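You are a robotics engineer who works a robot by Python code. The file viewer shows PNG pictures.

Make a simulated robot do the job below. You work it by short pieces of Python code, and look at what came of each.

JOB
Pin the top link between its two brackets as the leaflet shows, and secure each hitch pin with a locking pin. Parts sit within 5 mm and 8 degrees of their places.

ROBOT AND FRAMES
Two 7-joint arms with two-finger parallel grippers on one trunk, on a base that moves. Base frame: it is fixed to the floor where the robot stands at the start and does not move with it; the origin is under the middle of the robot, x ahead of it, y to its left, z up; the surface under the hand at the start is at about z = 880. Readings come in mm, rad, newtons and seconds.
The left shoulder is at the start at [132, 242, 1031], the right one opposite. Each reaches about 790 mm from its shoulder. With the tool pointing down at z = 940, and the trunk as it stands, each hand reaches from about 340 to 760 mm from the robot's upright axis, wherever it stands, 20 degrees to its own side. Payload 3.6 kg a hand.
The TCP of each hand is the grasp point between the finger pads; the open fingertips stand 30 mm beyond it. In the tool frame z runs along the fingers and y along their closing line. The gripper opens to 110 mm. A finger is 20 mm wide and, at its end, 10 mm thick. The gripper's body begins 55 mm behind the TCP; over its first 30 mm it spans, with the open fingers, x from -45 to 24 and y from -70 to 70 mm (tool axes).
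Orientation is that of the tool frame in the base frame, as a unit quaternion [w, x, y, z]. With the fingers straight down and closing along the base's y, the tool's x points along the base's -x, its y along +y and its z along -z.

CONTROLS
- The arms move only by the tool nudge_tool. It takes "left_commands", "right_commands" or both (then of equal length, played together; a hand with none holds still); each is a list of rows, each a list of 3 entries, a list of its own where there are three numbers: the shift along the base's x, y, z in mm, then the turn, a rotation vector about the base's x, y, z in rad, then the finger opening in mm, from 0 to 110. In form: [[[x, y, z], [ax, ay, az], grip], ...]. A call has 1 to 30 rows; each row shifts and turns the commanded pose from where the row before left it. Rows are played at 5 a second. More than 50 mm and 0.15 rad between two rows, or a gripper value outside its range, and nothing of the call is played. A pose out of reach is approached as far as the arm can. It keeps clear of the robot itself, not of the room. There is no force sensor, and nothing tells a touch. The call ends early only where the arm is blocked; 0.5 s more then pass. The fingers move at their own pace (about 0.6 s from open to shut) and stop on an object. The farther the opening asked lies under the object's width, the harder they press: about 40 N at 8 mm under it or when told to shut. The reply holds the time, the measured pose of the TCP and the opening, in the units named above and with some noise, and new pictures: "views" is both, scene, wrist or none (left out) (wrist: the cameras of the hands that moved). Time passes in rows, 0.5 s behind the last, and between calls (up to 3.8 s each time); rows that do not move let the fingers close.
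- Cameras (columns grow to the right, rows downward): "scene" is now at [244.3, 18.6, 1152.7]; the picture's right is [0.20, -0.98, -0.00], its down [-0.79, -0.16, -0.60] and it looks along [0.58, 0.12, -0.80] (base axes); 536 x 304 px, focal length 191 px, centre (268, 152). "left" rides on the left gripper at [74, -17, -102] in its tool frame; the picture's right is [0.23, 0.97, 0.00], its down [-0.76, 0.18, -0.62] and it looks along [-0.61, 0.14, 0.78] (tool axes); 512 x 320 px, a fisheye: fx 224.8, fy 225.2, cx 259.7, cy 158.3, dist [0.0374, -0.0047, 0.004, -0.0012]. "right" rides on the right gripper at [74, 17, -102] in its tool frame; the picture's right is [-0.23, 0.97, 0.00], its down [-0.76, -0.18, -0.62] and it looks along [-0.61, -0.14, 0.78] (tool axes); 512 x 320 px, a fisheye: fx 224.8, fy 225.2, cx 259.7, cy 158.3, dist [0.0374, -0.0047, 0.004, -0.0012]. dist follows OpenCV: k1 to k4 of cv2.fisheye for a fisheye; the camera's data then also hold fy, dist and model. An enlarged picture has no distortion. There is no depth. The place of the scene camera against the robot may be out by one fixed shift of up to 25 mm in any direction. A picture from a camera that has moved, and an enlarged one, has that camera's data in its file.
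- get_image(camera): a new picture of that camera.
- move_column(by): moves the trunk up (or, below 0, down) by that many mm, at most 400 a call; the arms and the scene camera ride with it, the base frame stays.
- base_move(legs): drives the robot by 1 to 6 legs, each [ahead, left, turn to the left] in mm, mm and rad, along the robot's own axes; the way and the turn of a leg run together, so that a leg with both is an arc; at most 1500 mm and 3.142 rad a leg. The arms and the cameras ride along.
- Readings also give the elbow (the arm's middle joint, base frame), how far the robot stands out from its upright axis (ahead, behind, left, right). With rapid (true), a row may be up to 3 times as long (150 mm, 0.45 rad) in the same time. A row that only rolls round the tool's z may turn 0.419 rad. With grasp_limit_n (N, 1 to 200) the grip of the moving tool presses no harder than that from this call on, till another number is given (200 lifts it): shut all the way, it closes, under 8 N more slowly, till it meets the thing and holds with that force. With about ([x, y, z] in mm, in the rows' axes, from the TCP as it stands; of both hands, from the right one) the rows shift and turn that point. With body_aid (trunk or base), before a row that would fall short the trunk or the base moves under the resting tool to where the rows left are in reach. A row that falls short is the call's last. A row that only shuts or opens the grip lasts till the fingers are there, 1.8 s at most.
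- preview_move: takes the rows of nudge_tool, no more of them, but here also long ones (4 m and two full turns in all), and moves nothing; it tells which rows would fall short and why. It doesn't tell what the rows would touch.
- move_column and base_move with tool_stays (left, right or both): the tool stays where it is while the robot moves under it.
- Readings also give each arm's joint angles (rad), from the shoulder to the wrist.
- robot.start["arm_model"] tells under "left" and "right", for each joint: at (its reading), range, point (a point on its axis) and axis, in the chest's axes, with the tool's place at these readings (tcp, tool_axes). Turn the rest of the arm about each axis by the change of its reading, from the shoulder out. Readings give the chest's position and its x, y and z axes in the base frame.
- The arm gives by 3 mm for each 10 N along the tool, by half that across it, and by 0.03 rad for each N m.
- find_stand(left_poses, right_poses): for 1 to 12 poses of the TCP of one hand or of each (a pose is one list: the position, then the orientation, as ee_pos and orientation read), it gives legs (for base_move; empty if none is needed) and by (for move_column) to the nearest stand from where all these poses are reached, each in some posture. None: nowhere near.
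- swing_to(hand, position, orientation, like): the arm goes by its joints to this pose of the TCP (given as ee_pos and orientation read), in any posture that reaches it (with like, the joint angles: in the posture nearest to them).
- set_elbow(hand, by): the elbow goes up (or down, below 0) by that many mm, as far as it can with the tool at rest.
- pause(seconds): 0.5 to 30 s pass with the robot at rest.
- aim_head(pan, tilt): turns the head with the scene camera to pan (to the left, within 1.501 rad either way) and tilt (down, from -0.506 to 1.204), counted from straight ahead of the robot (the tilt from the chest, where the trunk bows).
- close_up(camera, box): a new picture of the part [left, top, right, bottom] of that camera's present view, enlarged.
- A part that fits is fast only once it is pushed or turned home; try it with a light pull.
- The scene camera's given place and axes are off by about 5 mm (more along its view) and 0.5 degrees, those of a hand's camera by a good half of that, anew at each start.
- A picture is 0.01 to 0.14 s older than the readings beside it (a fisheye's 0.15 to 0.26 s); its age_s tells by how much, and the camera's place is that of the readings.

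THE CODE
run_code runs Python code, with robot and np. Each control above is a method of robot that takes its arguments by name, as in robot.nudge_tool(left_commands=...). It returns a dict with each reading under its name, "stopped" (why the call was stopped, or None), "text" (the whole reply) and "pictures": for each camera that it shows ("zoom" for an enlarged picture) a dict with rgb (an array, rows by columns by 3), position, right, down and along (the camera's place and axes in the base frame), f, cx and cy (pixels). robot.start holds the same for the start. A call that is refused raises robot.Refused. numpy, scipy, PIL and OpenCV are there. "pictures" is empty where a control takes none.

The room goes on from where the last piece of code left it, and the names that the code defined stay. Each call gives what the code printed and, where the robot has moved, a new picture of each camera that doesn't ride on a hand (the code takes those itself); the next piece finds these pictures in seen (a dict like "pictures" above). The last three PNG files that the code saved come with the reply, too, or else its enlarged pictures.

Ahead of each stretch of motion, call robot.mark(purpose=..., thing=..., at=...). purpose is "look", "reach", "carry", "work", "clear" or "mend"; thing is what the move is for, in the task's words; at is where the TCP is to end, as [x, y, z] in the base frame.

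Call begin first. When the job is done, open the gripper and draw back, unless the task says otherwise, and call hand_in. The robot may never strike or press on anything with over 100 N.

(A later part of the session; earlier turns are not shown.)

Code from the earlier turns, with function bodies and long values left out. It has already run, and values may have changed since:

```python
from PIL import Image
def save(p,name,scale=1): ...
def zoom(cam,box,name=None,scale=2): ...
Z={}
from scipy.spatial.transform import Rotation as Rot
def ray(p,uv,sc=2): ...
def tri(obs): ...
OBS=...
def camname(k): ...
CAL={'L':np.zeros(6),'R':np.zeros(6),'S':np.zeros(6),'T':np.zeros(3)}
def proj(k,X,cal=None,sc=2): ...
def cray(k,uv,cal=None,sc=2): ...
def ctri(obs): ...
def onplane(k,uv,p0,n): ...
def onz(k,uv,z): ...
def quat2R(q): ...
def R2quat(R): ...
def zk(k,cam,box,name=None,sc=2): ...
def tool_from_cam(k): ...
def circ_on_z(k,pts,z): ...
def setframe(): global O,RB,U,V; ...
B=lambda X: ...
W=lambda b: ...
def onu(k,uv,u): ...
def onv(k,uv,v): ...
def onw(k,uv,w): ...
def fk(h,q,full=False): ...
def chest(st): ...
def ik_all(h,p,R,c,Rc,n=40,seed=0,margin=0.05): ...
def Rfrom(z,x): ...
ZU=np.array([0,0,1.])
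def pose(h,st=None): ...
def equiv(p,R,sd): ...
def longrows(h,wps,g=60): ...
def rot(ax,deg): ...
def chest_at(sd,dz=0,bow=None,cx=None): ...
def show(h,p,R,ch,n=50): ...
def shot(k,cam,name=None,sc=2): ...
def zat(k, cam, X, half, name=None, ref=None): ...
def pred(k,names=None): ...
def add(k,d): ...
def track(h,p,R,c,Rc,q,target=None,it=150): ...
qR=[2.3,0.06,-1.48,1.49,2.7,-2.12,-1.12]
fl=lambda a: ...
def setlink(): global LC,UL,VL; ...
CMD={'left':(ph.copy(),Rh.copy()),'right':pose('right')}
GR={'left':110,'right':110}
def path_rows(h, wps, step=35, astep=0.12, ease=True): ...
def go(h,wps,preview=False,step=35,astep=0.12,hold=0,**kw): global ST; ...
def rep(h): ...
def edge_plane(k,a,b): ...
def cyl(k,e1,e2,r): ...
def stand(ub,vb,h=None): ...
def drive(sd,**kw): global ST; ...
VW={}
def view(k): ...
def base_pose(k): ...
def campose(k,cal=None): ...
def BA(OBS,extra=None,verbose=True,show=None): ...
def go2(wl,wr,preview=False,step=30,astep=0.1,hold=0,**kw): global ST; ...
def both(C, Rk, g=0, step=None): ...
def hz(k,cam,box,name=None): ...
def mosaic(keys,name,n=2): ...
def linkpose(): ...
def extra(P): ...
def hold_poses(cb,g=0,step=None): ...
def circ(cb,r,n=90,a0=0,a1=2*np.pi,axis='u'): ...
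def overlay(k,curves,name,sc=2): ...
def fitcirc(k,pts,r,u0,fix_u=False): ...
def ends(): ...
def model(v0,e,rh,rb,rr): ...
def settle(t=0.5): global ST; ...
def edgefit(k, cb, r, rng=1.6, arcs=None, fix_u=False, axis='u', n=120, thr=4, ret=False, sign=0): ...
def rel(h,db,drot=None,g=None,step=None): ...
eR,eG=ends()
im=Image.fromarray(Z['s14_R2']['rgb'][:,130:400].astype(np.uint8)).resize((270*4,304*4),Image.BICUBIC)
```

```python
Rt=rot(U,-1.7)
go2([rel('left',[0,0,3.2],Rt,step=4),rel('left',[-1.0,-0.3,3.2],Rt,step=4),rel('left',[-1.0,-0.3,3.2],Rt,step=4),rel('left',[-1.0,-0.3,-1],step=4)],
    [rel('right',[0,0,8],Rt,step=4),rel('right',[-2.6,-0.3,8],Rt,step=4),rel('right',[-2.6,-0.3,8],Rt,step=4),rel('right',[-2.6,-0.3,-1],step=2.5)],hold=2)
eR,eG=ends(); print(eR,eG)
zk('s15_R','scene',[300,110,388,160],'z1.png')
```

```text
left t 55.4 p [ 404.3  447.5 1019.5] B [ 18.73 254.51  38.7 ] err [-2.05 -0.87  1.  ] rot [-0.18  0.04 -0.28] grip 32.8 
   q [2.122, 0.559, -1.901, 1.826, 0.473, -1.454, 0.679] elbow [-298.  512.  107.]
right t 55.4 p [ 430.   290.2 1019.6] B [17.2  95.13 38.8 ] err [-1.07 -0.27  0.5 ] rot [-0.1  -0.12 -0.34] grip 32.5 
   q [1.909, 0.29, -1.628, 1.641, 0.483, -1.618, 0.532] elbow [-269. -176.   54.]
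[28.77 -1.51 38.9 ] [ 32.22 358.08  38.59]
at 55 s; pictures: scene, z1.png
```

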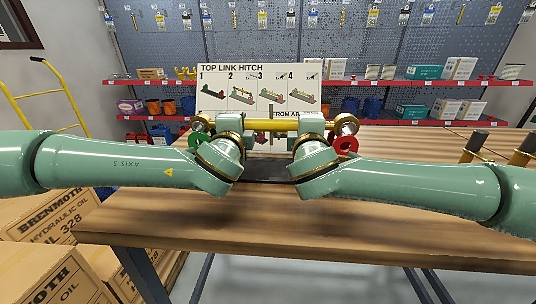

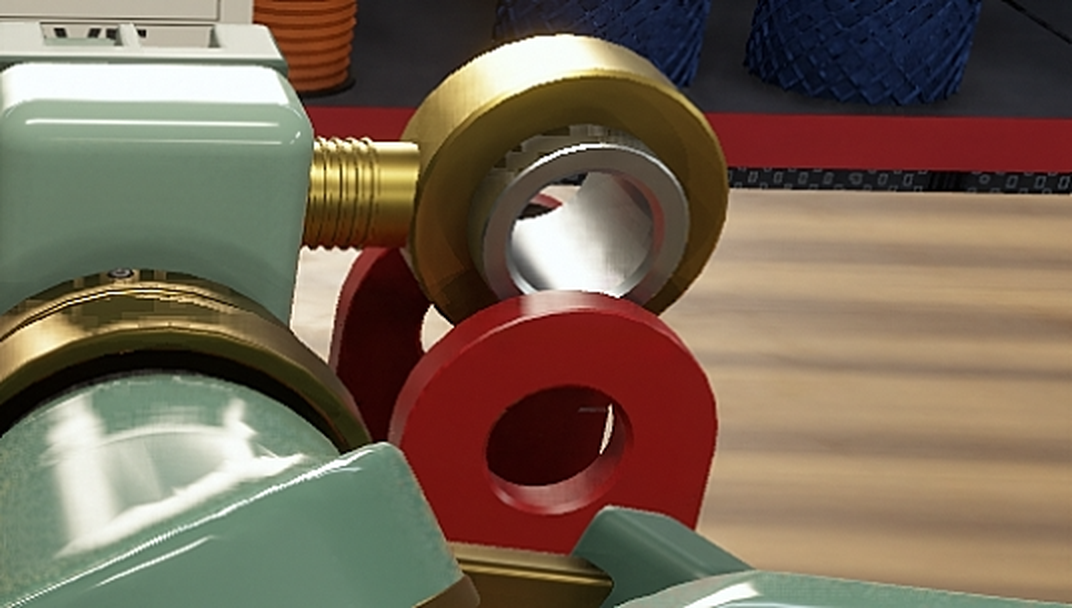

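```python
robot.mark(purpose='carry',thing='top link',at=fl(W([20,256,-12])))
go2([rel('left',[0,0,-38],step=6.5)],[rel('right',[0,0,-38],step=6.5)],hold=2)
eR,eG=ends(); print(eR,eG)
hz('r14_red','right',[120,0,420,20],'z1.png'); hz('l15_green','left',[90,0,420,10],'z2.png')
zk('s16_R','scene',[300,120,388,170]); zk('s16_G','scene',[160,120,248,170])
Image.fromarray(np.concatenate([Z['s16_G']['rgb'],Z['s16_R']['rgb']],1).astype(np.uint8)).save('z3.png')
```

```text
left t 57.0 p [404.1 448.1 981.4] B [ 18.63 255.13   0.6 ] err [-2.25 -0.27  0.9 ] rot [-0.17 -0.07 -0.16] grip 32.8 
   q [2.051, 0.545, -1.936, 1.808, 0.393, -1.478, 0.75] elbow [-294.  508.   86.]
right t 57.0 p [430.5 291.4 981. ] B [17.9  96.23  0.2 ] err [-0.57  0.93 -0.1 ] rot [-0.29  0.03 -0.16] grip 32.5 
   q [1.843, 0.284, -1.663, 1.627, 0.405, -1.609, 0.581] elbow [-272. -179.   33.]
[29.95 -0.63 -0.08] [ 31.61 358.97   0.89]
at 57 s; pictures: scene, z1.png, z2.png, z3.png
```

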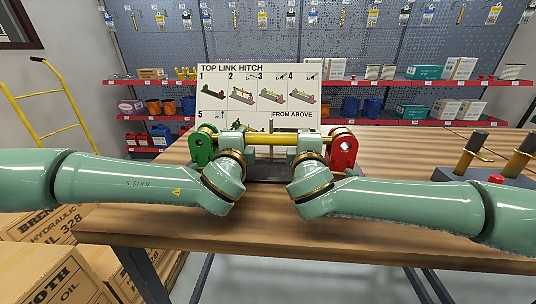

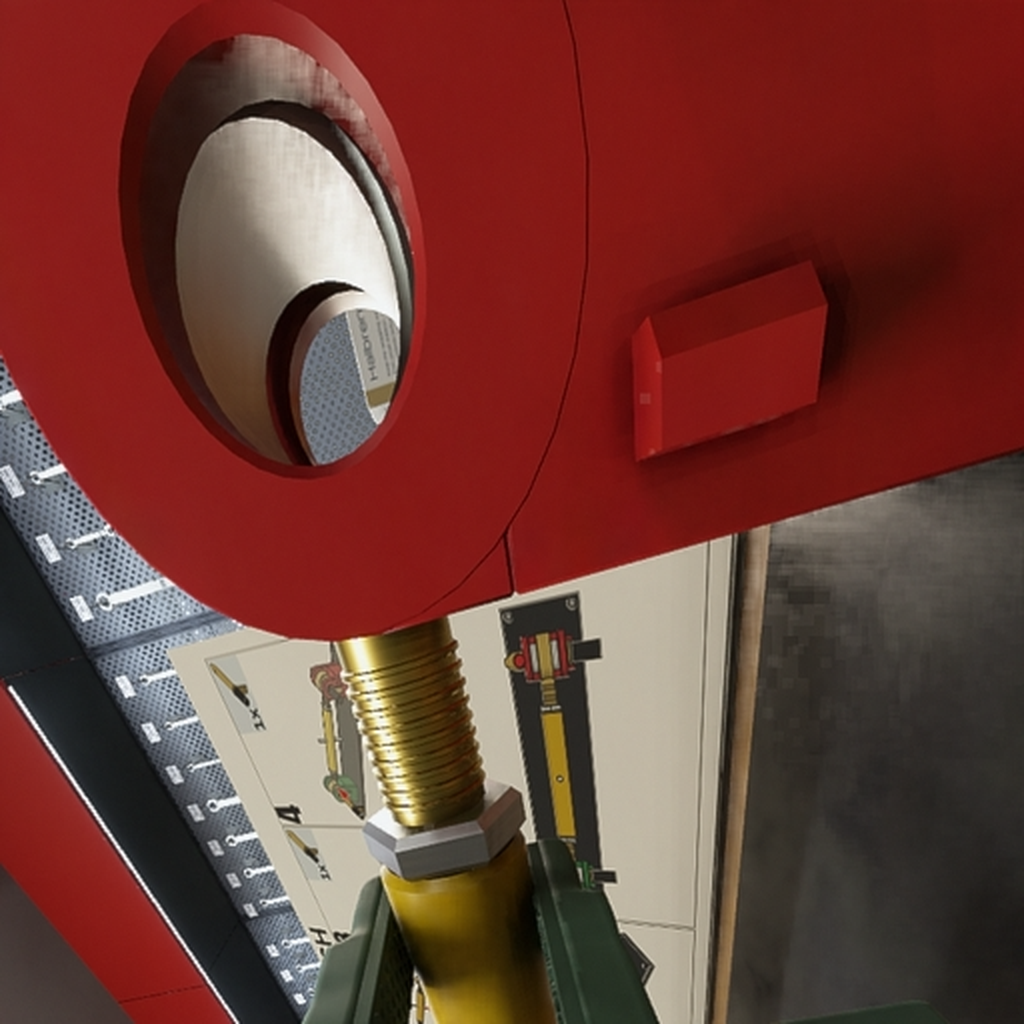

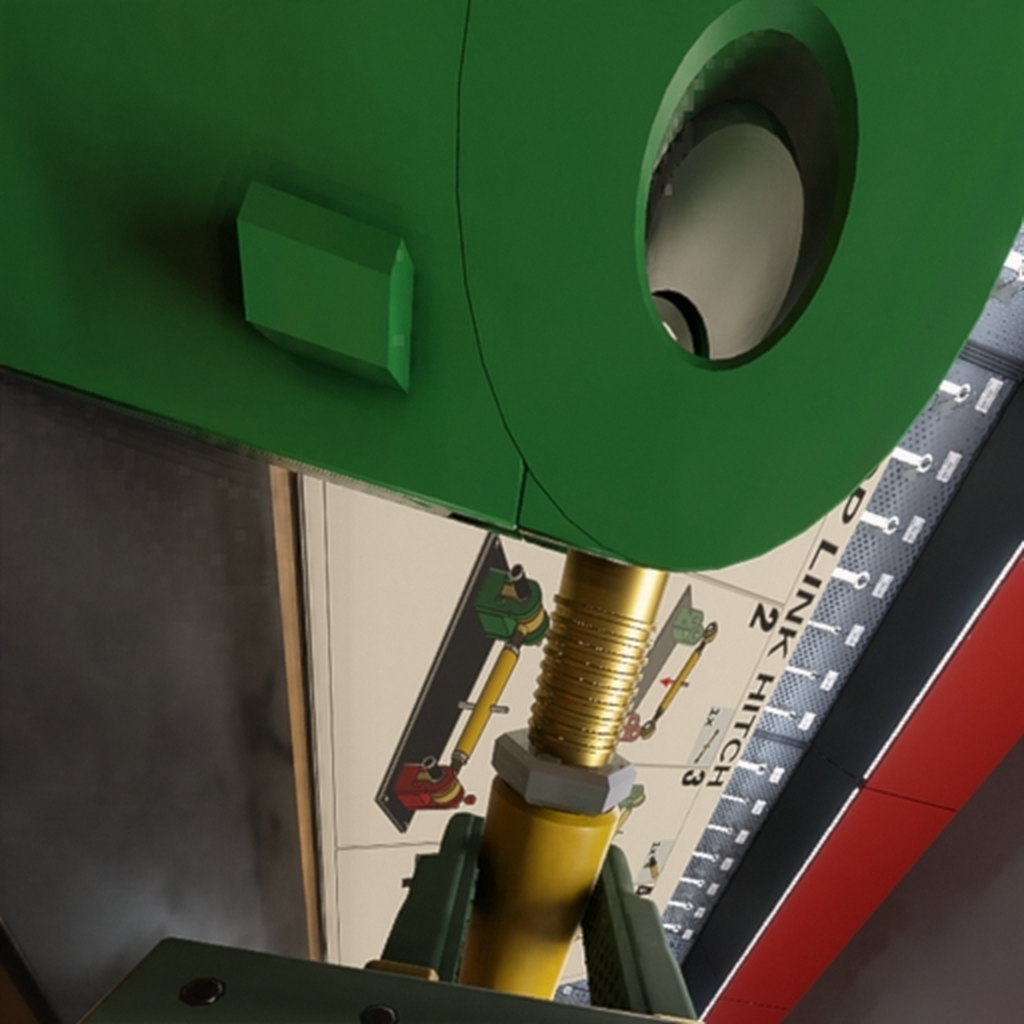

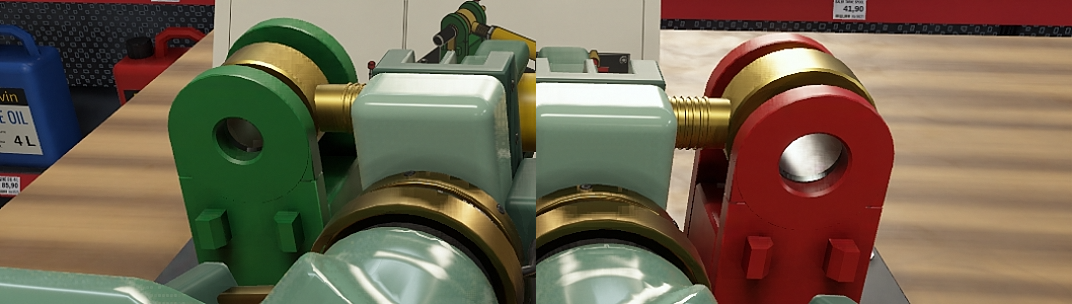

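```python
go2([rel('left',[0,0,-12],step=4)],[rel('right',[0,0,-12],step=4)])
robot.mark(purpose='clear',thing='top link',at=fl(W([-38,256,-12])))
ST=robot.nudge_tool(left_commands=[[[0,0,0],[0,0,0],58]],right_commands=[[[0,0,0],[0,0,0],58]]); GR.update(left=58,right=58)
go2([rel('left',[-56,0,0],step=20)],[rel('right',[-56,0,0],step=20)],hold=2)
hz('r15_red','right',[120,0,420,20],'z1.png'); hz('l16_green','left',[90,0,420,10],'z2.png')
zk('s17_R','scene',[300,120,388,170]); zk('s17_G','scene',[160,120,248,170])
Image.fromarray(np.concatenate([Z['s17_G']['rgb'],Z['s17_R']['rgb']],1).astype(np.uint8)).save('z3.png')
```

```text
left t 57.9 p [403.5 448.9 971. ] B [ 18.18 256.02  -9.8 ] err [-2.85  0.53  2.5 ] rot [ 0.07 -0.17 -0.28] grip 32.8 
   q [2.028, 0.543, -1.939, 1.803, 0.367, -1.484, 0.763] elbow [-292.  508.   79.]
right t 57.9 p [429.7 291.3 970.7] B [ 17.09  96.27 -10.1 ] err [-1.37  0.83  1.6 ] rot [-0.05 -0.06 -0.28] grip 32.5 
   q [1.82, 0.283, -1.67, 1.62, 0.379, -1.609, 0.595] elbow [-270. -175.   26.]
left t 60.7 p [347.6 439.2 970.5] B [-38.56 256.01 -10.3 ] err [-3.58  0.39  2.  ] rot [-0.11 -0.01 -0.22] grip 57.7 
   q [1.986, 0.611, -1.899, 2.026, 0.424, -1.698, 0.799] elbow [-302.  526.   71.]
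right t 60.7 p [374.2 280.8 971.1] B [-39.39  95.39  -9.7 ] err [-1.69 -0.11  2.  ] rot [0.05 0.06 0.18] grip 57.6 
   q [1.756, 0.337, -1.623, 1.848, 0.428, -1.829, 0.63] elbow [-275. -190.   13.]
at 61 s; pictures: scene, z1.png, z2.png, z3.png
```

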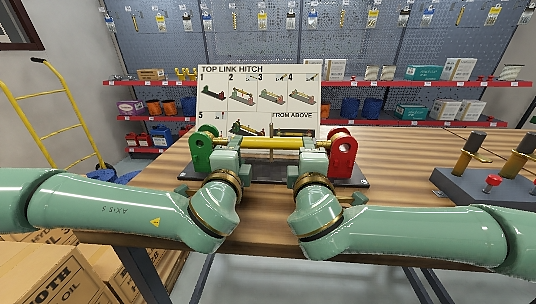

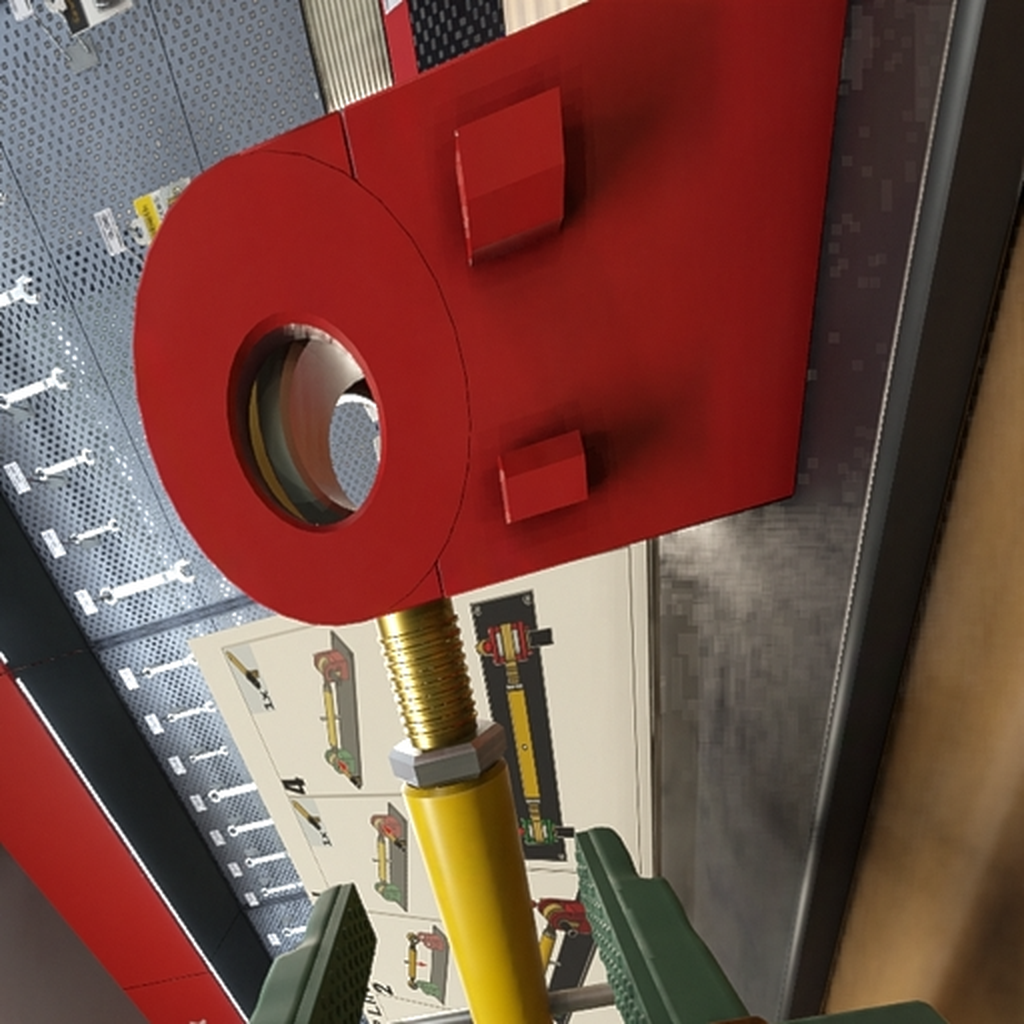

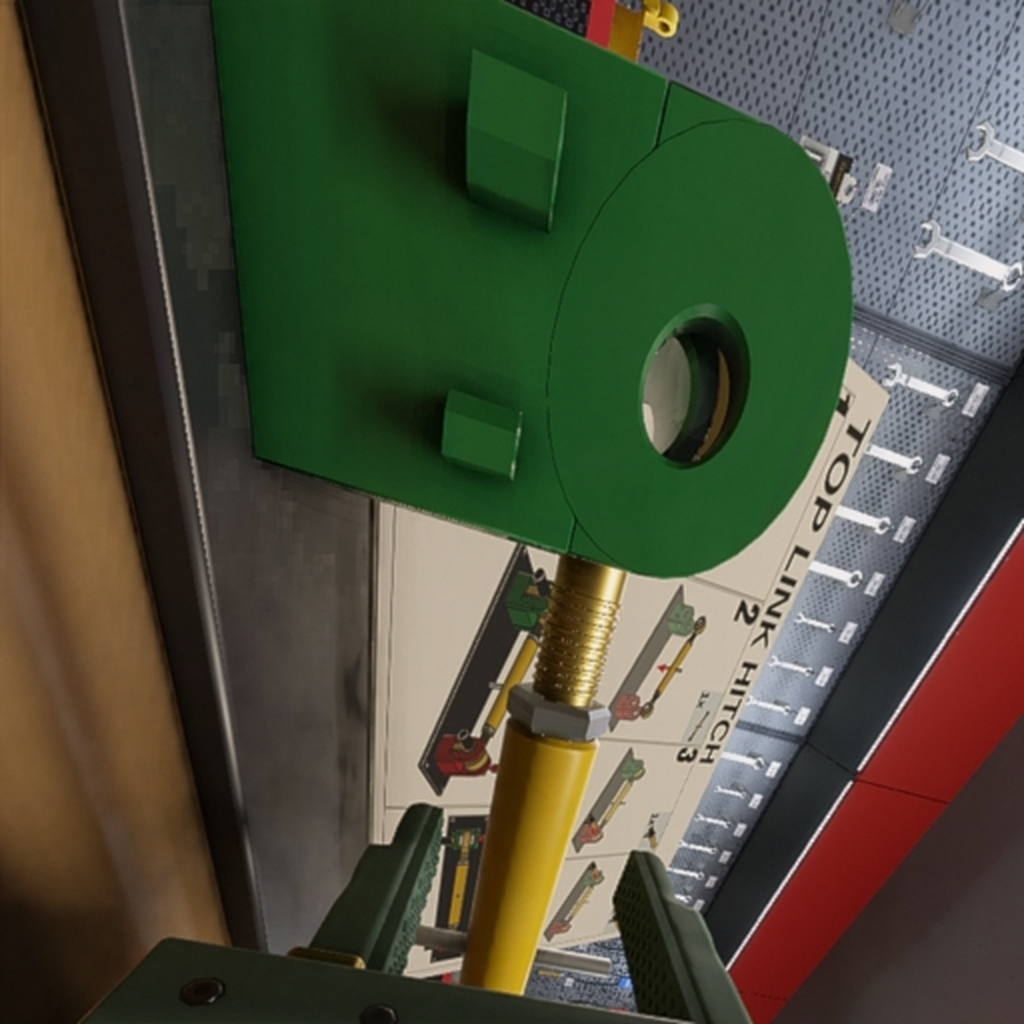

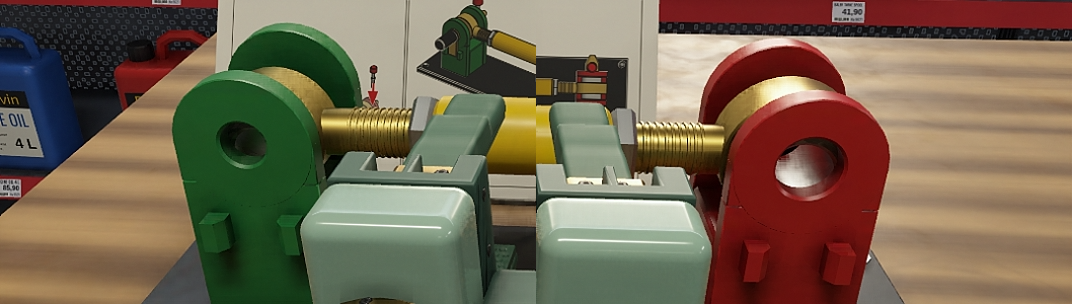

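```python
def centre_px(k,pts,u0):
    x,e=fitcirc(k,pts,14,u0,True); print(k,x,e); return tuple(proj(k,W([u0,x[1],x[2]])))
add('r15_red',{'red_hole_n':centre_px('r15_red',[(290,312),(245,338),(226,395),(240,465),(280,517),(325,533),(365,505),(384,445),(376,380),(338,325)],0),'red_nl':(794,495)})
add('l16_green',{'green_hole_n':centre_px('l16_green',[(710,303),(670,325),(643,380),(641,425),(660,458),(685,470),(720,450),(743,400),(749,350),(735,315)],0),'green_nr':(254,457)})
add('r14_red',{'red_hole_n':centre_px('r14_red',[(200,3),(150,60),(120,160),(128,260),(170,370),(235,452),(305,479),(365,455),(410,385),(426,280),(408,170),(360,70),(300,12)],0)})
add('l15_green',{'green_hole_n':centre_px('l15_green',[(738,3),(685,60),(648,150),(635,230),(650,305),(685,355),(720,370),(770,350),(820,280),(852,190),(857,100),(840,35)],0)})
P=BA(OBS,extra,show=['red_hole_n','red_hole_f','green_hole_n','green_hole_f','pinR','pinL','lockL','lockR','blk_nl0']); setframe(); print(B(P['green_hole_n']))
pgR=P['pinR']+[0,0,-12]
robot.mark(purpose='reach',thing='hitch pin',at=fl(pgR))
ST=robot.move_column(by=170,tool_stays='left'); print(ST['text'])
for h in CMD: CMD[h]=pose(h); rep(h)
```

```text
r15_red [14.33 -0.33  0.12] 0.34
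l16_green [ 10.8  359.49  -0.7 ] 0.63
r14_red [14.37 -0.26 -0.13] 0.27
l15_green [ 11.07 360.01  -0.38] 0.23
L [-0.08  4.06  0.58] [ 0.08 -0.06 -0.04]
R [-1.79 -0.01  3.06] [-0.19 -0.11  0.49]
S [-3.61 -1.21 13.92] [ 0.33 -0.58  0.25]
T [-0.56  8.06 -3.99] F [-0.18  0.1  -1.52] [0.18 0.1  0.14 0.12 0.18 0.11 0.15 0.14]
  view l0 [-0.83  0.71  0.36] [-0.06  0.03 -0.05]
  view l1 [-1.17  0.31  0.6 ] [-0.03 -0.07 -0.01]
  view l15 [ 0.07  0.02 -0.  ] [-0.  0.  0.]
  view l16 [ 0.28 -0.05 -0.35] [0.01 0.01 0.01]
  view l2 [ 0.38 -0.36 -0.69] [ 0.08 -0.06  0.04]
  view l6 [-0.04  0.27  0.41] [-0.03  0.02 -0.03]
  view r0 [ 0.12 -0.66  0.31] [ 0.   -0.05 -0.05]
  view r14 [-0.03  0.01  0.01] [-0. -0. -0.]
  view r15 [-0.05 -0.3   0.28] [ 0.   -0.   -0.01]
  view r3 [ 0.65  0.34 -1.3 ] [0.   0.11 0.02]
  view r9 [0.35 1.08 0.43] [-0.04  0.    0.07]
  view s1 [-0.19 -0.02 -0.35] [-0.04 -0.04  0.01]
  view s11 [-0.1  -0.04  0.6 ] [ 0.01  0.01 -0.01]
  view s2 [ 0.16  0.01 -0.12] [0.04 0.01 0.01]
red_hole_n [429.28 193.36 980.67] [0.23 0.37 0.07 0.22 0.42 0.23 0.21 0.01]
red_hole_f [485.39 203.13 980.68] [0.33 0.17 0.22 0.16]
green_hole_n [367.93 548.28 980.55] [0.25 0.15 0.18 0.03]
green_hole_f [423.97 557.96 980.52] [0.25 0.21]
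pinL [ 467.27  -73.37 1029.75] [0.57 0.46 0.27 0.33 0.33 0.26]
pinR [ 486.16 -181.22 1029.82] [0.06 0.22 0.15 0.07 0.34]
lockL [405.66 -94.28 959.96] [0.57 0.41 0.14 0.12 0.56 0.42]
lockR [ 420.94 -182.51  960.04] [0.39 0.18 0.34 0.4  0.18]
blk_nl0 [374.87 -59.56 882.01] [0.52 0.08 0.2  0.28]
O [429.28 193.36 980.67] angle 9.81461522397361
[  0.04 360.18  -0.12]
time_s: 63.9
left_ee_pos: [348.0, 439.1, 970.0]
left_orientation: [0.458, 0.457, 0.54, 0.539]
left_grip_width: 57.7
left_joint angles: [1.546, 0.367, -2.147, 1.466, 0.087, -1.494, 1.112]
left_elbow: [14.6, 590.1, 1143.6]
right_ee_pos: [373.8, 281.9, 1140.2]
right_orientation: [-0.54, 0.54, -0.454, 0.459]
right_grip_width: 57.6
right_joint angles: [1.112, 0.155, -0.997, 1.574, -0.068, -1.353, -0.052]
right_elbow: [87.1, -7.0, 1046.2]
trunk travel left (down, up): [-321.0, 442.0]
robot x, y, heading: [-286.7, 199.9, 0.162]
stands out: [697.0, 304.0, 408.0, 335.0]
chest position: [-240.8, 208.6, 1207.3]
chest axes: [[0.9782, 0.1622, -0.1297], [-0.1635, 0.9865, 0.0], [0.128, 0.0212, 0.9915]]
head pan, tilt: [0.08, 0.499]
left t 63.9 p [348.  439.1 970. ] B [-38.2  255.99 -10.67] err [0. 0. 0.] rot [0. 0. 0.] grip 57.7 
   q [1.546, 0.367, -2.147, 1.466, 0.087, -1.494, 1.112] elbow [-341.  462.  163.]
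right t 63.9 p [ 373.8  281.9 1140.2] B [-39.57  96.7  159.53] err [0. 0. 0.] rot [0. 0. 0.] grip 57.6 
   q [1.112, 0.155, -0.997, 1.574, -0.068, -1.353, -0.052] elbow [-371. -139.   66.]
at 64 s; pictures: scene
```

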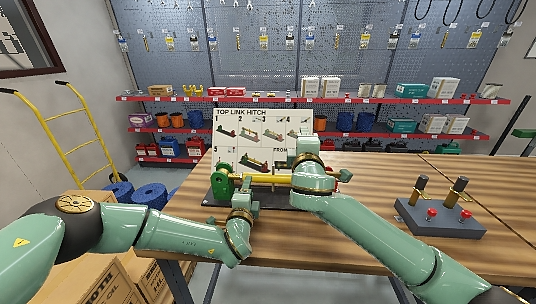

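```python
def chest2(sd):
    b=np.array(ST['robot x, y, heading']); c,Rc=chest(ST); Rz=Rot.from_euler('z',sd[2]-b[2]).as_matrix()
    return Rz@(c-[b[0],b[1],0])+[sd[0],sd[1],0],Rz@Rc
RpinDown=Rfrom(-ZU,U); RpinFwd=Rfrom(U,ZU)
for ub,vb,hh in ((-590,-40,0.171),(-620,-60,0.171),(-600,0,0.171),(-590,-60,0.35),(-600,-20,0.3)):
    cB=chest2(stand(ub,vb,hh)); print('stand',ub,vb,hh)
    for nm,h,p,R,q0_ in (('pick','right',pgR,RpinDown,qR),('lift','right',pgR+[0,0,60],RpinDown,qR),('start','right',W([-150,0,0]),RpinFwd,[1.,0.1,-1.5,1.7,0,-1.9,-0.9]),('end','right',W([-34,0,0]),RpinFwd,[1.,0.1,-1.5,1.7,0,-1.9,-0.9]),
        ('hold','left',W([21,160,0]),Rfrom(U,V),ST['left_joint angles']),('wait','left',W([-38,160,-11]),Rfrom(U,V),ST['left_joint angles'])):
        q,m,e,el=track(h,p,R,*cB,q0_); print('  ',nm,q,round(m,2),round(e,3),B(el).round())
```

```text
stand -590 -40 0.171
   pick [ 1.59  0.77 -1.37  1.22  2.14 -2.04 -2.01] 0.72 0.0 [-280. -476.  204.]
   lift [ 1.76  0.76 -1.46  1.2   2.3  -2.15 -1.96] 0.56 0.0 [-278. -474.  242.]
   start [ 0.72  0.12 -1.48  1.87 -0.33 -1.95 -1.14] 0.52 0.0 [-348. -287.  -35.]
   end [ 1.02  0.1  -1.53  1.56 -0.14 -1.75 -0.99] 0.5 0.0 [-279. -283.   28.]
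   hold [ 1.01  0.74 -1.4   1.78 -0.32 -1.25  0.56] 0.73 0.0 [-329.  391.   68.]
   wait [ 1.03  0.82 -1.57  1.97 -0.29 -1.48  0.7 ] 0.54 0.0 [-341.  411.   79.]
stand -620 -60 0.171
   pick [ 1.59  0.63 -1.33  1.03  2.1  -2.07 -2.06] 0.76 0.0 [-285. -460.  202.]
   lift [ 1.74  0.62 -1.4   1.    2.25 -2.17 -2.  ] 0.61 0.0 [-282. -457.  239.]
   start [ 0.83  0.06 -1.51  1.74 -0.23 -1.95 -1.06] 0.46 0.0 [-350. -289.  -14.]
   end [ 1.09  0.02 -1.55  1.38 -0.12 -1.67 -0.96] 0.42 0.0 [-298. -276.   45.]
   hold [ 0.98  0.72 -1.3   1.67 -0.38 -1.09  0.5 ] 0.85 0.0 [-360.  368.   63.]
   wait [ 1.    0.83 -1.47  1.87 -0.35 -1.31  0.65] 0.64 0.0 [-375.  393.   77.]
stand -600 0 0.171
   pick [ 1.57  0.77 -1.3   1.09  2.11 -2.07 -2.14] 0.76 0.0 [-290. -436.  200.]
   lift [ 1.74  0.76 -1.41  1.06  2.27 -2.17 -2.08] 0.6 0.0 [-288. -434.  239.]
   start [ 0.72  0.24 -1.45  1.97 -0.33 -1.91 -1.14] 0.55 0.0 [-358. -287.  -31.]
   end [ 1.01  0.22 -1.49  1.64 -0.17 -1.69 -1.03] 0.62 0.0 [-293. -280.   27.]
   hold [ 0.99  0.61 -1.36  1.72 -0.31 -1.27  0.5 ] 0.8 0.0 [-324.  399.   52.]
   wait [ 1.01  0.69 -1.52  1.91 -0.26 -1.51  0.63] 0.61 0.0 [-335.  420.   59.]
stand -590 -60 0.35
   pick [ 1.6   1.08 -1.41  1.48  2.18 -2.   -1.9 ] 0.68 0.0 [-265. -511.  211.]
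   lift [ 1.83  1.07 -1.56  1.45  2.34 -2.11 -1.85] 0.52 0.0 [-264. -508.  247.]
   start [ 0.59  0.17 -1.33  1.93 -0.42 -2.   -1.18] 0.58 0.0 [-336. -285.  -53.]
   end [ 0.93  0.23 -1.41  1.68 -0.14 -1.88 -1.  ] 0.64 0.0 [-251. -288.   12.]
   hold [ 1.01  0.52 -1.34  1.6  -0.42 -1.01  0.42] 0.91 0.0 [-372.  360.   48.]
   wait [ 0.98  0.64 -1.45  1.82 -0.4  -1.2   0.51] 0.7 0.0 [-397.  387.   51.]
stand -600 -20 0.3
   pick [ 1.57  1.   -1.35  1.31  2.15 -2.04 -2.04] 0.71 0.0 [-282. -471.  205.]
   lift [ 1.78  1.   -1.49  1.28  2.31 -2.14 -1.98] 0.55 0.0 [-280. -469.  243.]
   start [ 0.64  0.28 -1.37  2.   -0.36 -1.98 -1.15] 0.51 0.0 [-342. -286.  -42.]
   end [ 0.94  0.3  -1.41  1.72 -0.17 -1.79 -1.03] 0.7 0.0 [-272. -285.   16.]
   hold [ 1.02  0.48 -1.36  1.59 -0.37 -1.12  0.44] 0.88 0.0 [-354.  377.   47.]
   wait [ 0.98  0.58 -1.44  1.8  -0.35 -1.3   0.51] 0.71 0.0 [-377.  402.   43.]
at 64 s; pictures: none, as the robot has not moved
```

```python
robot.mark(purpose='reach',thing='hitch pin',at=fl(pgR))
ST=robot.aim_head(pan=0.0,tilt=0.62)
drive(stand(-600,-10,0.171),tool_stays='left')
RL_=Rfrom(U,V)
pR0,RR0=CMD['right']; hov=pgR+[0,0,75]
from scipy.spatial.transform import Slerp
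def mid(Ra,Rb,t): return Rot.from_rotvec(Rot.from_matrix(Rb@Ra.T).as_rotvec()*t).as_matrix()@Ra
wl=[(W([-38,185,-11]),RL_,58),(W([-36,160,-11]),RL_,58)]
wr=[(W([10,-270,165]),mid(RR0,RpinDown,0.7),56),(hov,RpinDown,52)]
go2(wl,wr,preview=True,step=40,astep=0.14)
```

```text
base [-161.3, 82.4, 0.174] want [-160.24   81.23    0.17] None B [-601.   -9. -981.]
left t 69.2 p [347.3 435.1 970.1] B [-39.57 252.17 -10.57] err [0. 0. 0.] rot [0. 0. 0.] grip 57.7 
   q [1.606, 0.848, -2.299, 1.948, -0.148, -1.607, 1.199] elbow [-315.  454.  183.]
right t 69.2 p [ 499.4  166.  1141.7] B [ 64.43 -38.92 161.03] err [0. 0. 0.] rot [0. 0. 0.] grip 57.6 
   q [1.114, 0.155, -0.997, 1.576, -0.068, -1.353, -0.052] elbow [-268. -273.   65.]
16 every row is in reach
at 69 s; pictures: scene
```

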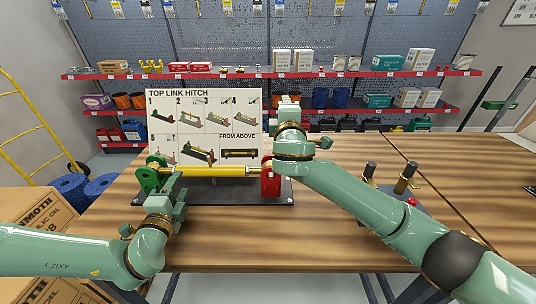

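```python
go2(wl,wr,step=40,astep=0.14,hold=2)
shot('r16','right','r.png')
zat('r16_pin','right',P['pinR']+[-20,10,-45],70,'z1.png'); pred('r16_pin')
shot('l17','left','l.png')
```

```text
left t 73.6 p [368.1 346.4 969.6] B [-34.2  161.23 -11.07] err [ 1.57  1.51 -0.07] rot [ 0.   -0.   -0.07] grip 57.7 
   q [1.405, 0.658, -2.023, 1.904, -0.016, -1.731, 1.026] elbow [-288.  405.  138.]
right t 73.6 p [ 487.8 -179.9 1090.5] B [  -5.96 -377.78  109.83] err [ 1.64  1.32 -2.32] rot [ 0.09  0.24 -0.17] grip 52.6 
   q [1.679, 0.712, -1.236, 1.04, 2.257, -2.33, -1.977] elbow [-280. -437.  232.]
r16_pin {'pinR': (578, 566), 'lockL': (151, 822), 'lockR': (601, 728), 'blk_nl': (71, 842), 'blk_nr': (850, 680), 'blk_nl0': (112, 752)}
at 74 s; pictures: scene, r.png, z1.png, l.png
```

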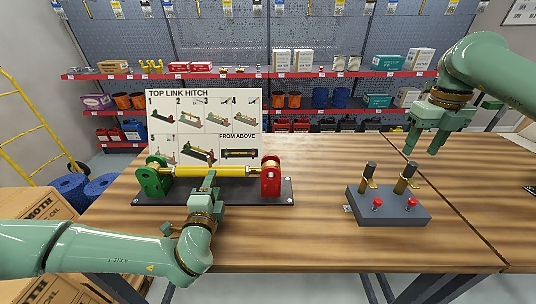

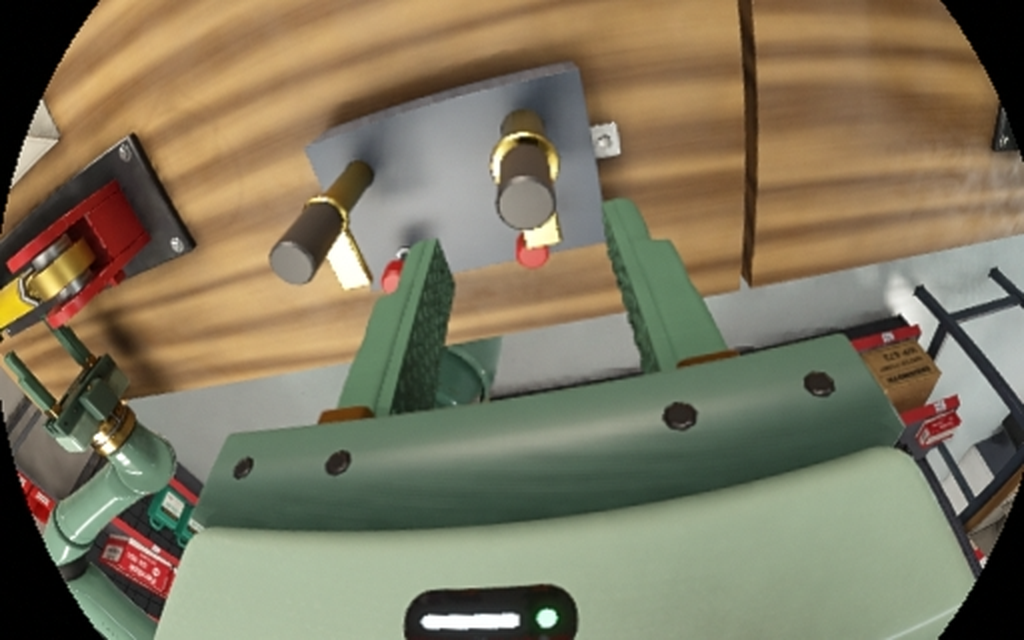

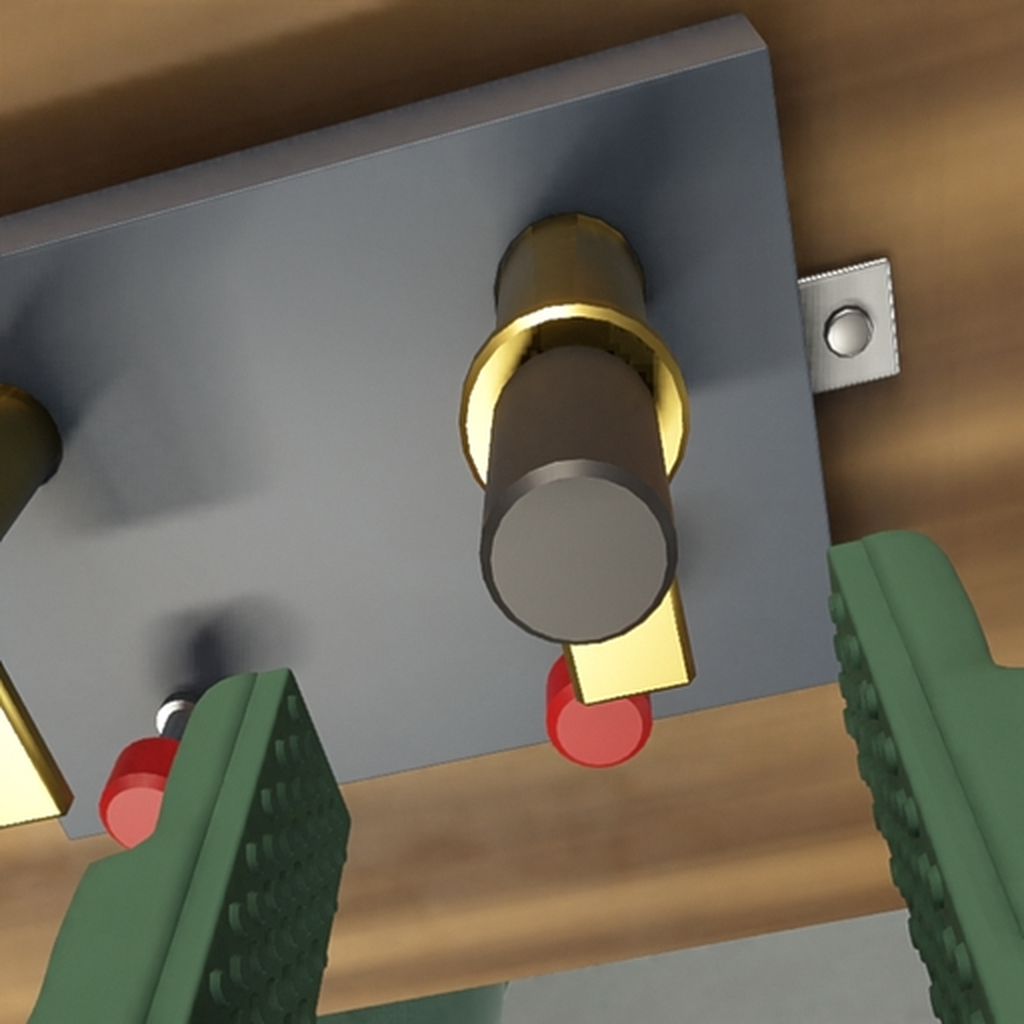

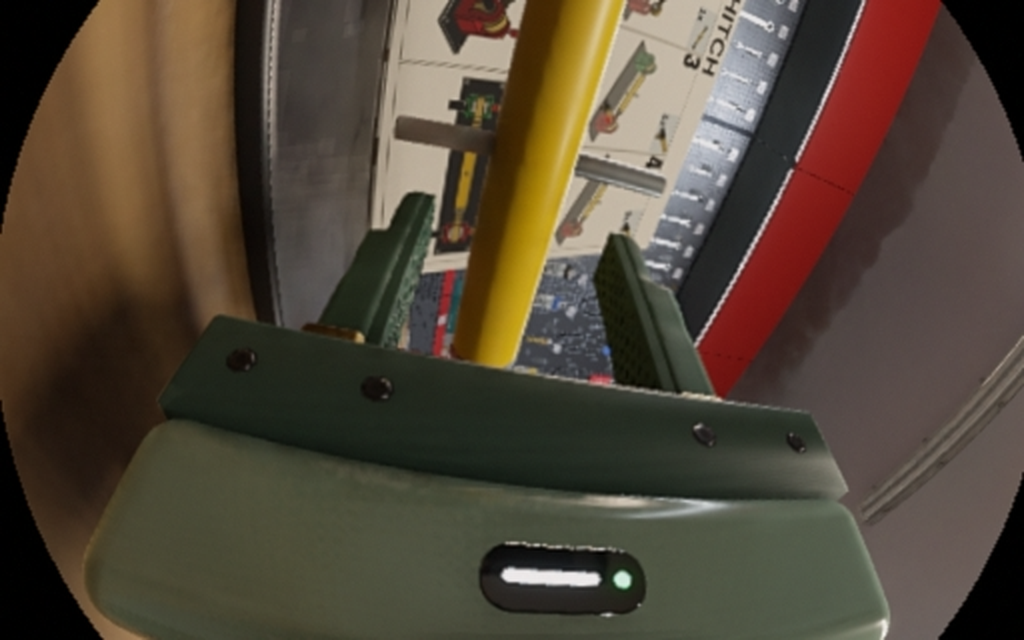

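```python
add('r16_pin',{'pinR':(578,557),'lockR':(599,725),'blk_nl':(72,839)})
zat('r16_red','right',W([20,-20,-50]),60,'z1.png'); pred('r16_red')
zat('r16_pinL','right',P['pinL']+[-10,0,-50],55,'z2.png'); pred('r16_pinL')
zat('l17_bar','left',W([33,175,-11]),80,'z3.png')
print('flag R', ctri([('r16_pin',(581,702)),('l1_pins',(316,553))]), ctri([('r16_pin',(693,682)),('l1_pins',(223,550))]))
print('handle dia',np.linalg.norm(onz('r16_pin',(480,552),1028)-onz('r16_pin',(678,552),1028)),'collar',onz('r16_pin',(459,425),983),onz('r16_pin',(690,415),983),'shank',onz('r16_pin',(495,290),921),onz('r16_pin',(647,285),921))
```

```text
r16_red {'boltA': (529, 856), 'boltB': (404, 720), 'boltC': (93, 967), 'red_nr': (483, 845), 'red_nl': (420, 862), 'red_hole_n': (324, 924), 'red_hole_f': (203, 838), 'green_nr': (142, 935), 'pinL': (699, 888), 'pinR': (947, 831), 'lockL': (817, 910), 'lockR': (954, 881), 'blk_nl': (793, 916), 'blk_fl': (703, 756), 'blk_nl0': (805, 888), 'tab': (754, 829), 'eyeL': (115, 480), 'bar_n': (596, 492)}
r16_pinL {'pinL': (414, 687), 'lockL': (845, 765), 'blk_nl': (756, 787), 'blk_fl': (431, 206), 'blk_nl0': (802, 687), 'tab': (613, 470)}
flag R (array([ 440.1 , -179.74,  982.95]), array([0.12, 0.12])) (array([ 443.43, -198.11,  984.42]), array([0.15, 0.15]))
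handle dia 23.753498248414072 collar [ 487.15 -164.6   983.  ] [ 486.35 -197.96  983.  ] shank [ 488.5  -167.96  921.  ] [ 487.53 -194.89  921.  ]
at 74 s; pictures: z1.png, z2.png, z3.png
```

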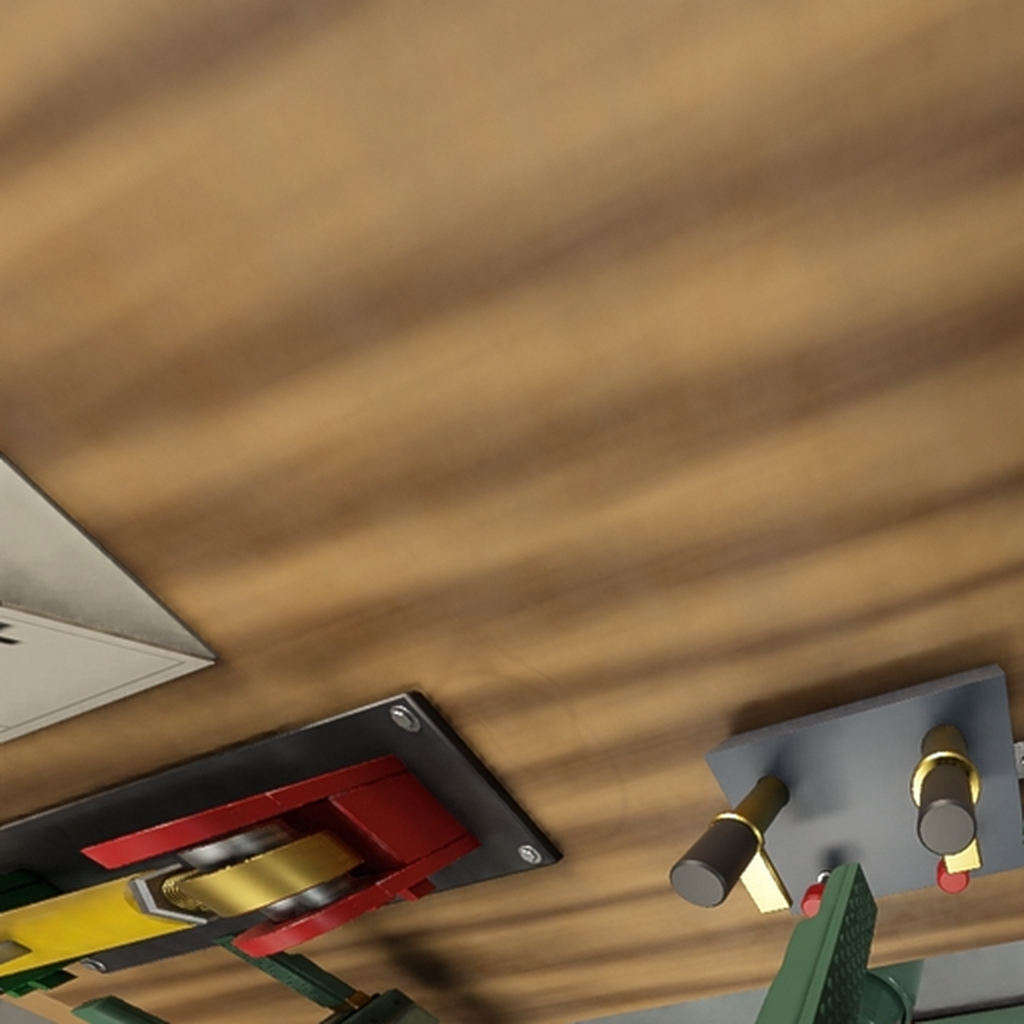

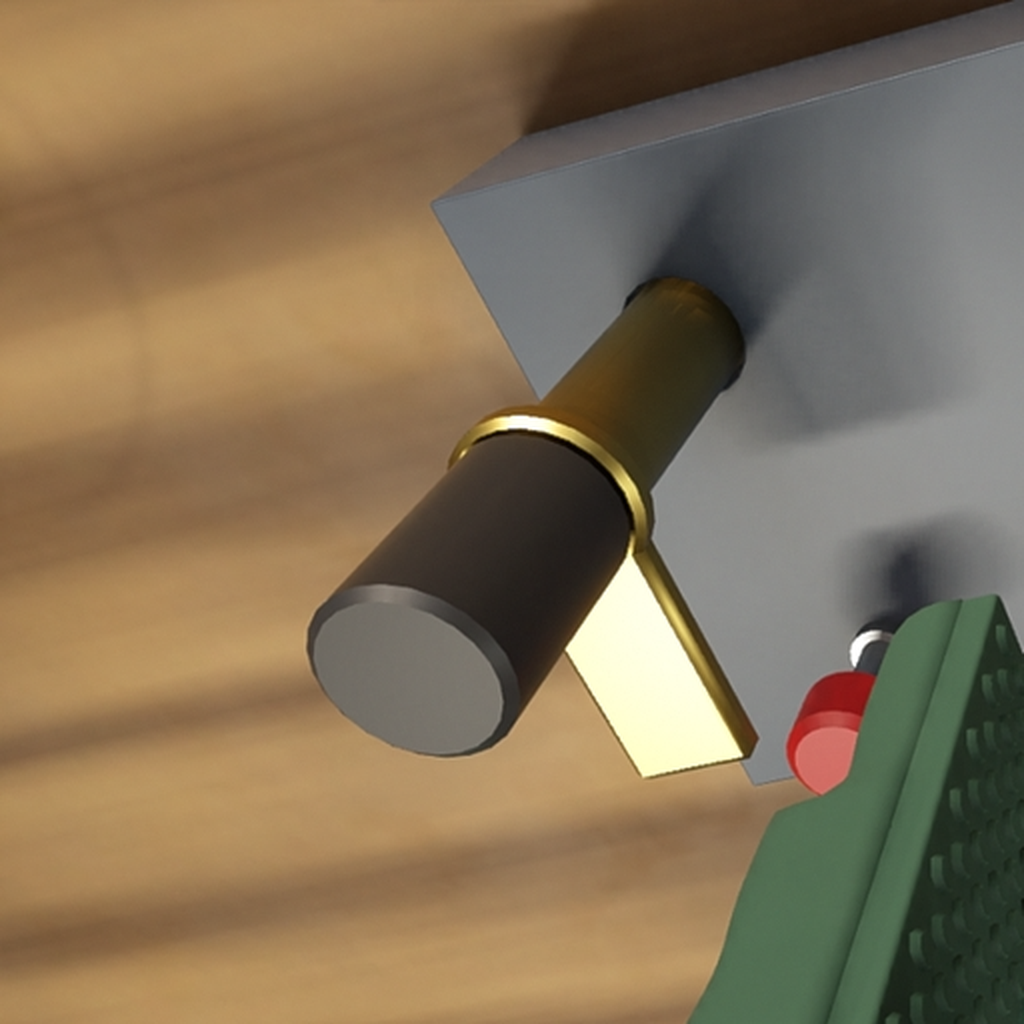

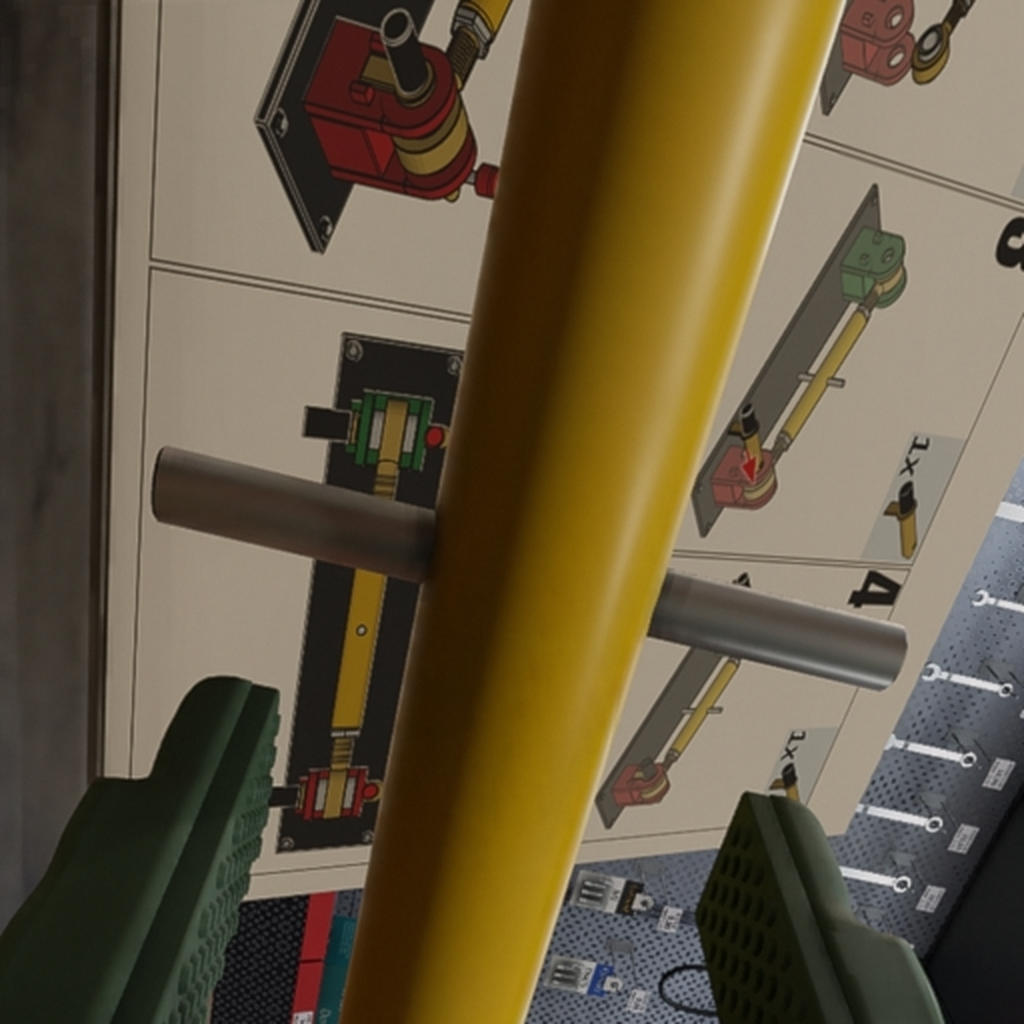

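```python
add('r16_pinL',{'pinL':(409,679),'blk_fl':(431,204)}); add('r16_red',{'boltA':(528,853),'boltB':(401,716),'red_nr':(481,843)})
P=BA(OBS,extra,verbose=False); setframe(); print(P['pinR'],P['pinL'],VW['r16'][:3],CAL['R'][:3])
X,d=cyl('l17_bar',((530,0),(342,1020)),((842,0),(526,1020)),17); X=X+d*((W([0,160,0])-X)@V)/(d@V); print('tube',B(X),d@RB)
print('bar',onu('l17_bar',(160,485),32.5),onu('l17_bar',(898,657),32.5))
print('pin top by this view',onz('r16_pin',(578,557),P['pinR'][2]))
pgR=P['pinR']+[0,0,-12]
def fix(h):
    # takes the hand's present offset from its command as a standing offset
    CMD[h]=(pose(h)[0],CMD[h][1])
fix('left'); fix('right')
robot.mark(purpose='reach',thing='hitch pin',at=fl(pgR))
go2([(W([0,160.5,-11.3]),RL_,58),(W([22,160.5,-11.3]),RL_,58)],[(pgR+[0,0,28],RpinDown,48,15),(pgR,RpinDown,46,10)],hold=2)
hz('r17_pin','right',[175,30,355,210],'z1.png')
zat('s18_pin','scene',pgR,30,'z2.png')
```

```text
O [429.56 193.43 980.65] angle 9.821585918294735
[ 486.41 -181.29 1029.93] [ 467.46  -73.43 1029.93] [-0.1   0.34  0.14] [-1.89  0.07  3.23]
tube [ 34.73 160.    -6.51] [ 0.  1. -0.]
bar [ 32.5  178.56 -61.47] [ 32.5  179.1   48.63]
pin top by this view [ 486.64 -181.2  1029.93]
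left t 75.3 p [423.  355.4 969.3] B [ 21.17 160.72 -11.35] err [-0.86  0.07 -0.05] rot [ 0.   -0.   -0.07] grip 57.7 
   q [1.461, 0.576, -2.035, 1.693, -0.028, -1.552, 1.028] elbow [-272.  382.  150.]
right t 75.3 p [ 486.2 -183.2 1020.1] B [  -8.43 -380.77   39.45] err [-0.21 -1.91  2.17] rot [ 0.2   0.36 -0.17] grip 46.6 
   q [1.515, 0.738, -1.187, 1.094, 2.084, -2.157, -2.079] elbow [-288. -441.  191.]
at 75 s; pictures: scene, z1.png, z2.png
```

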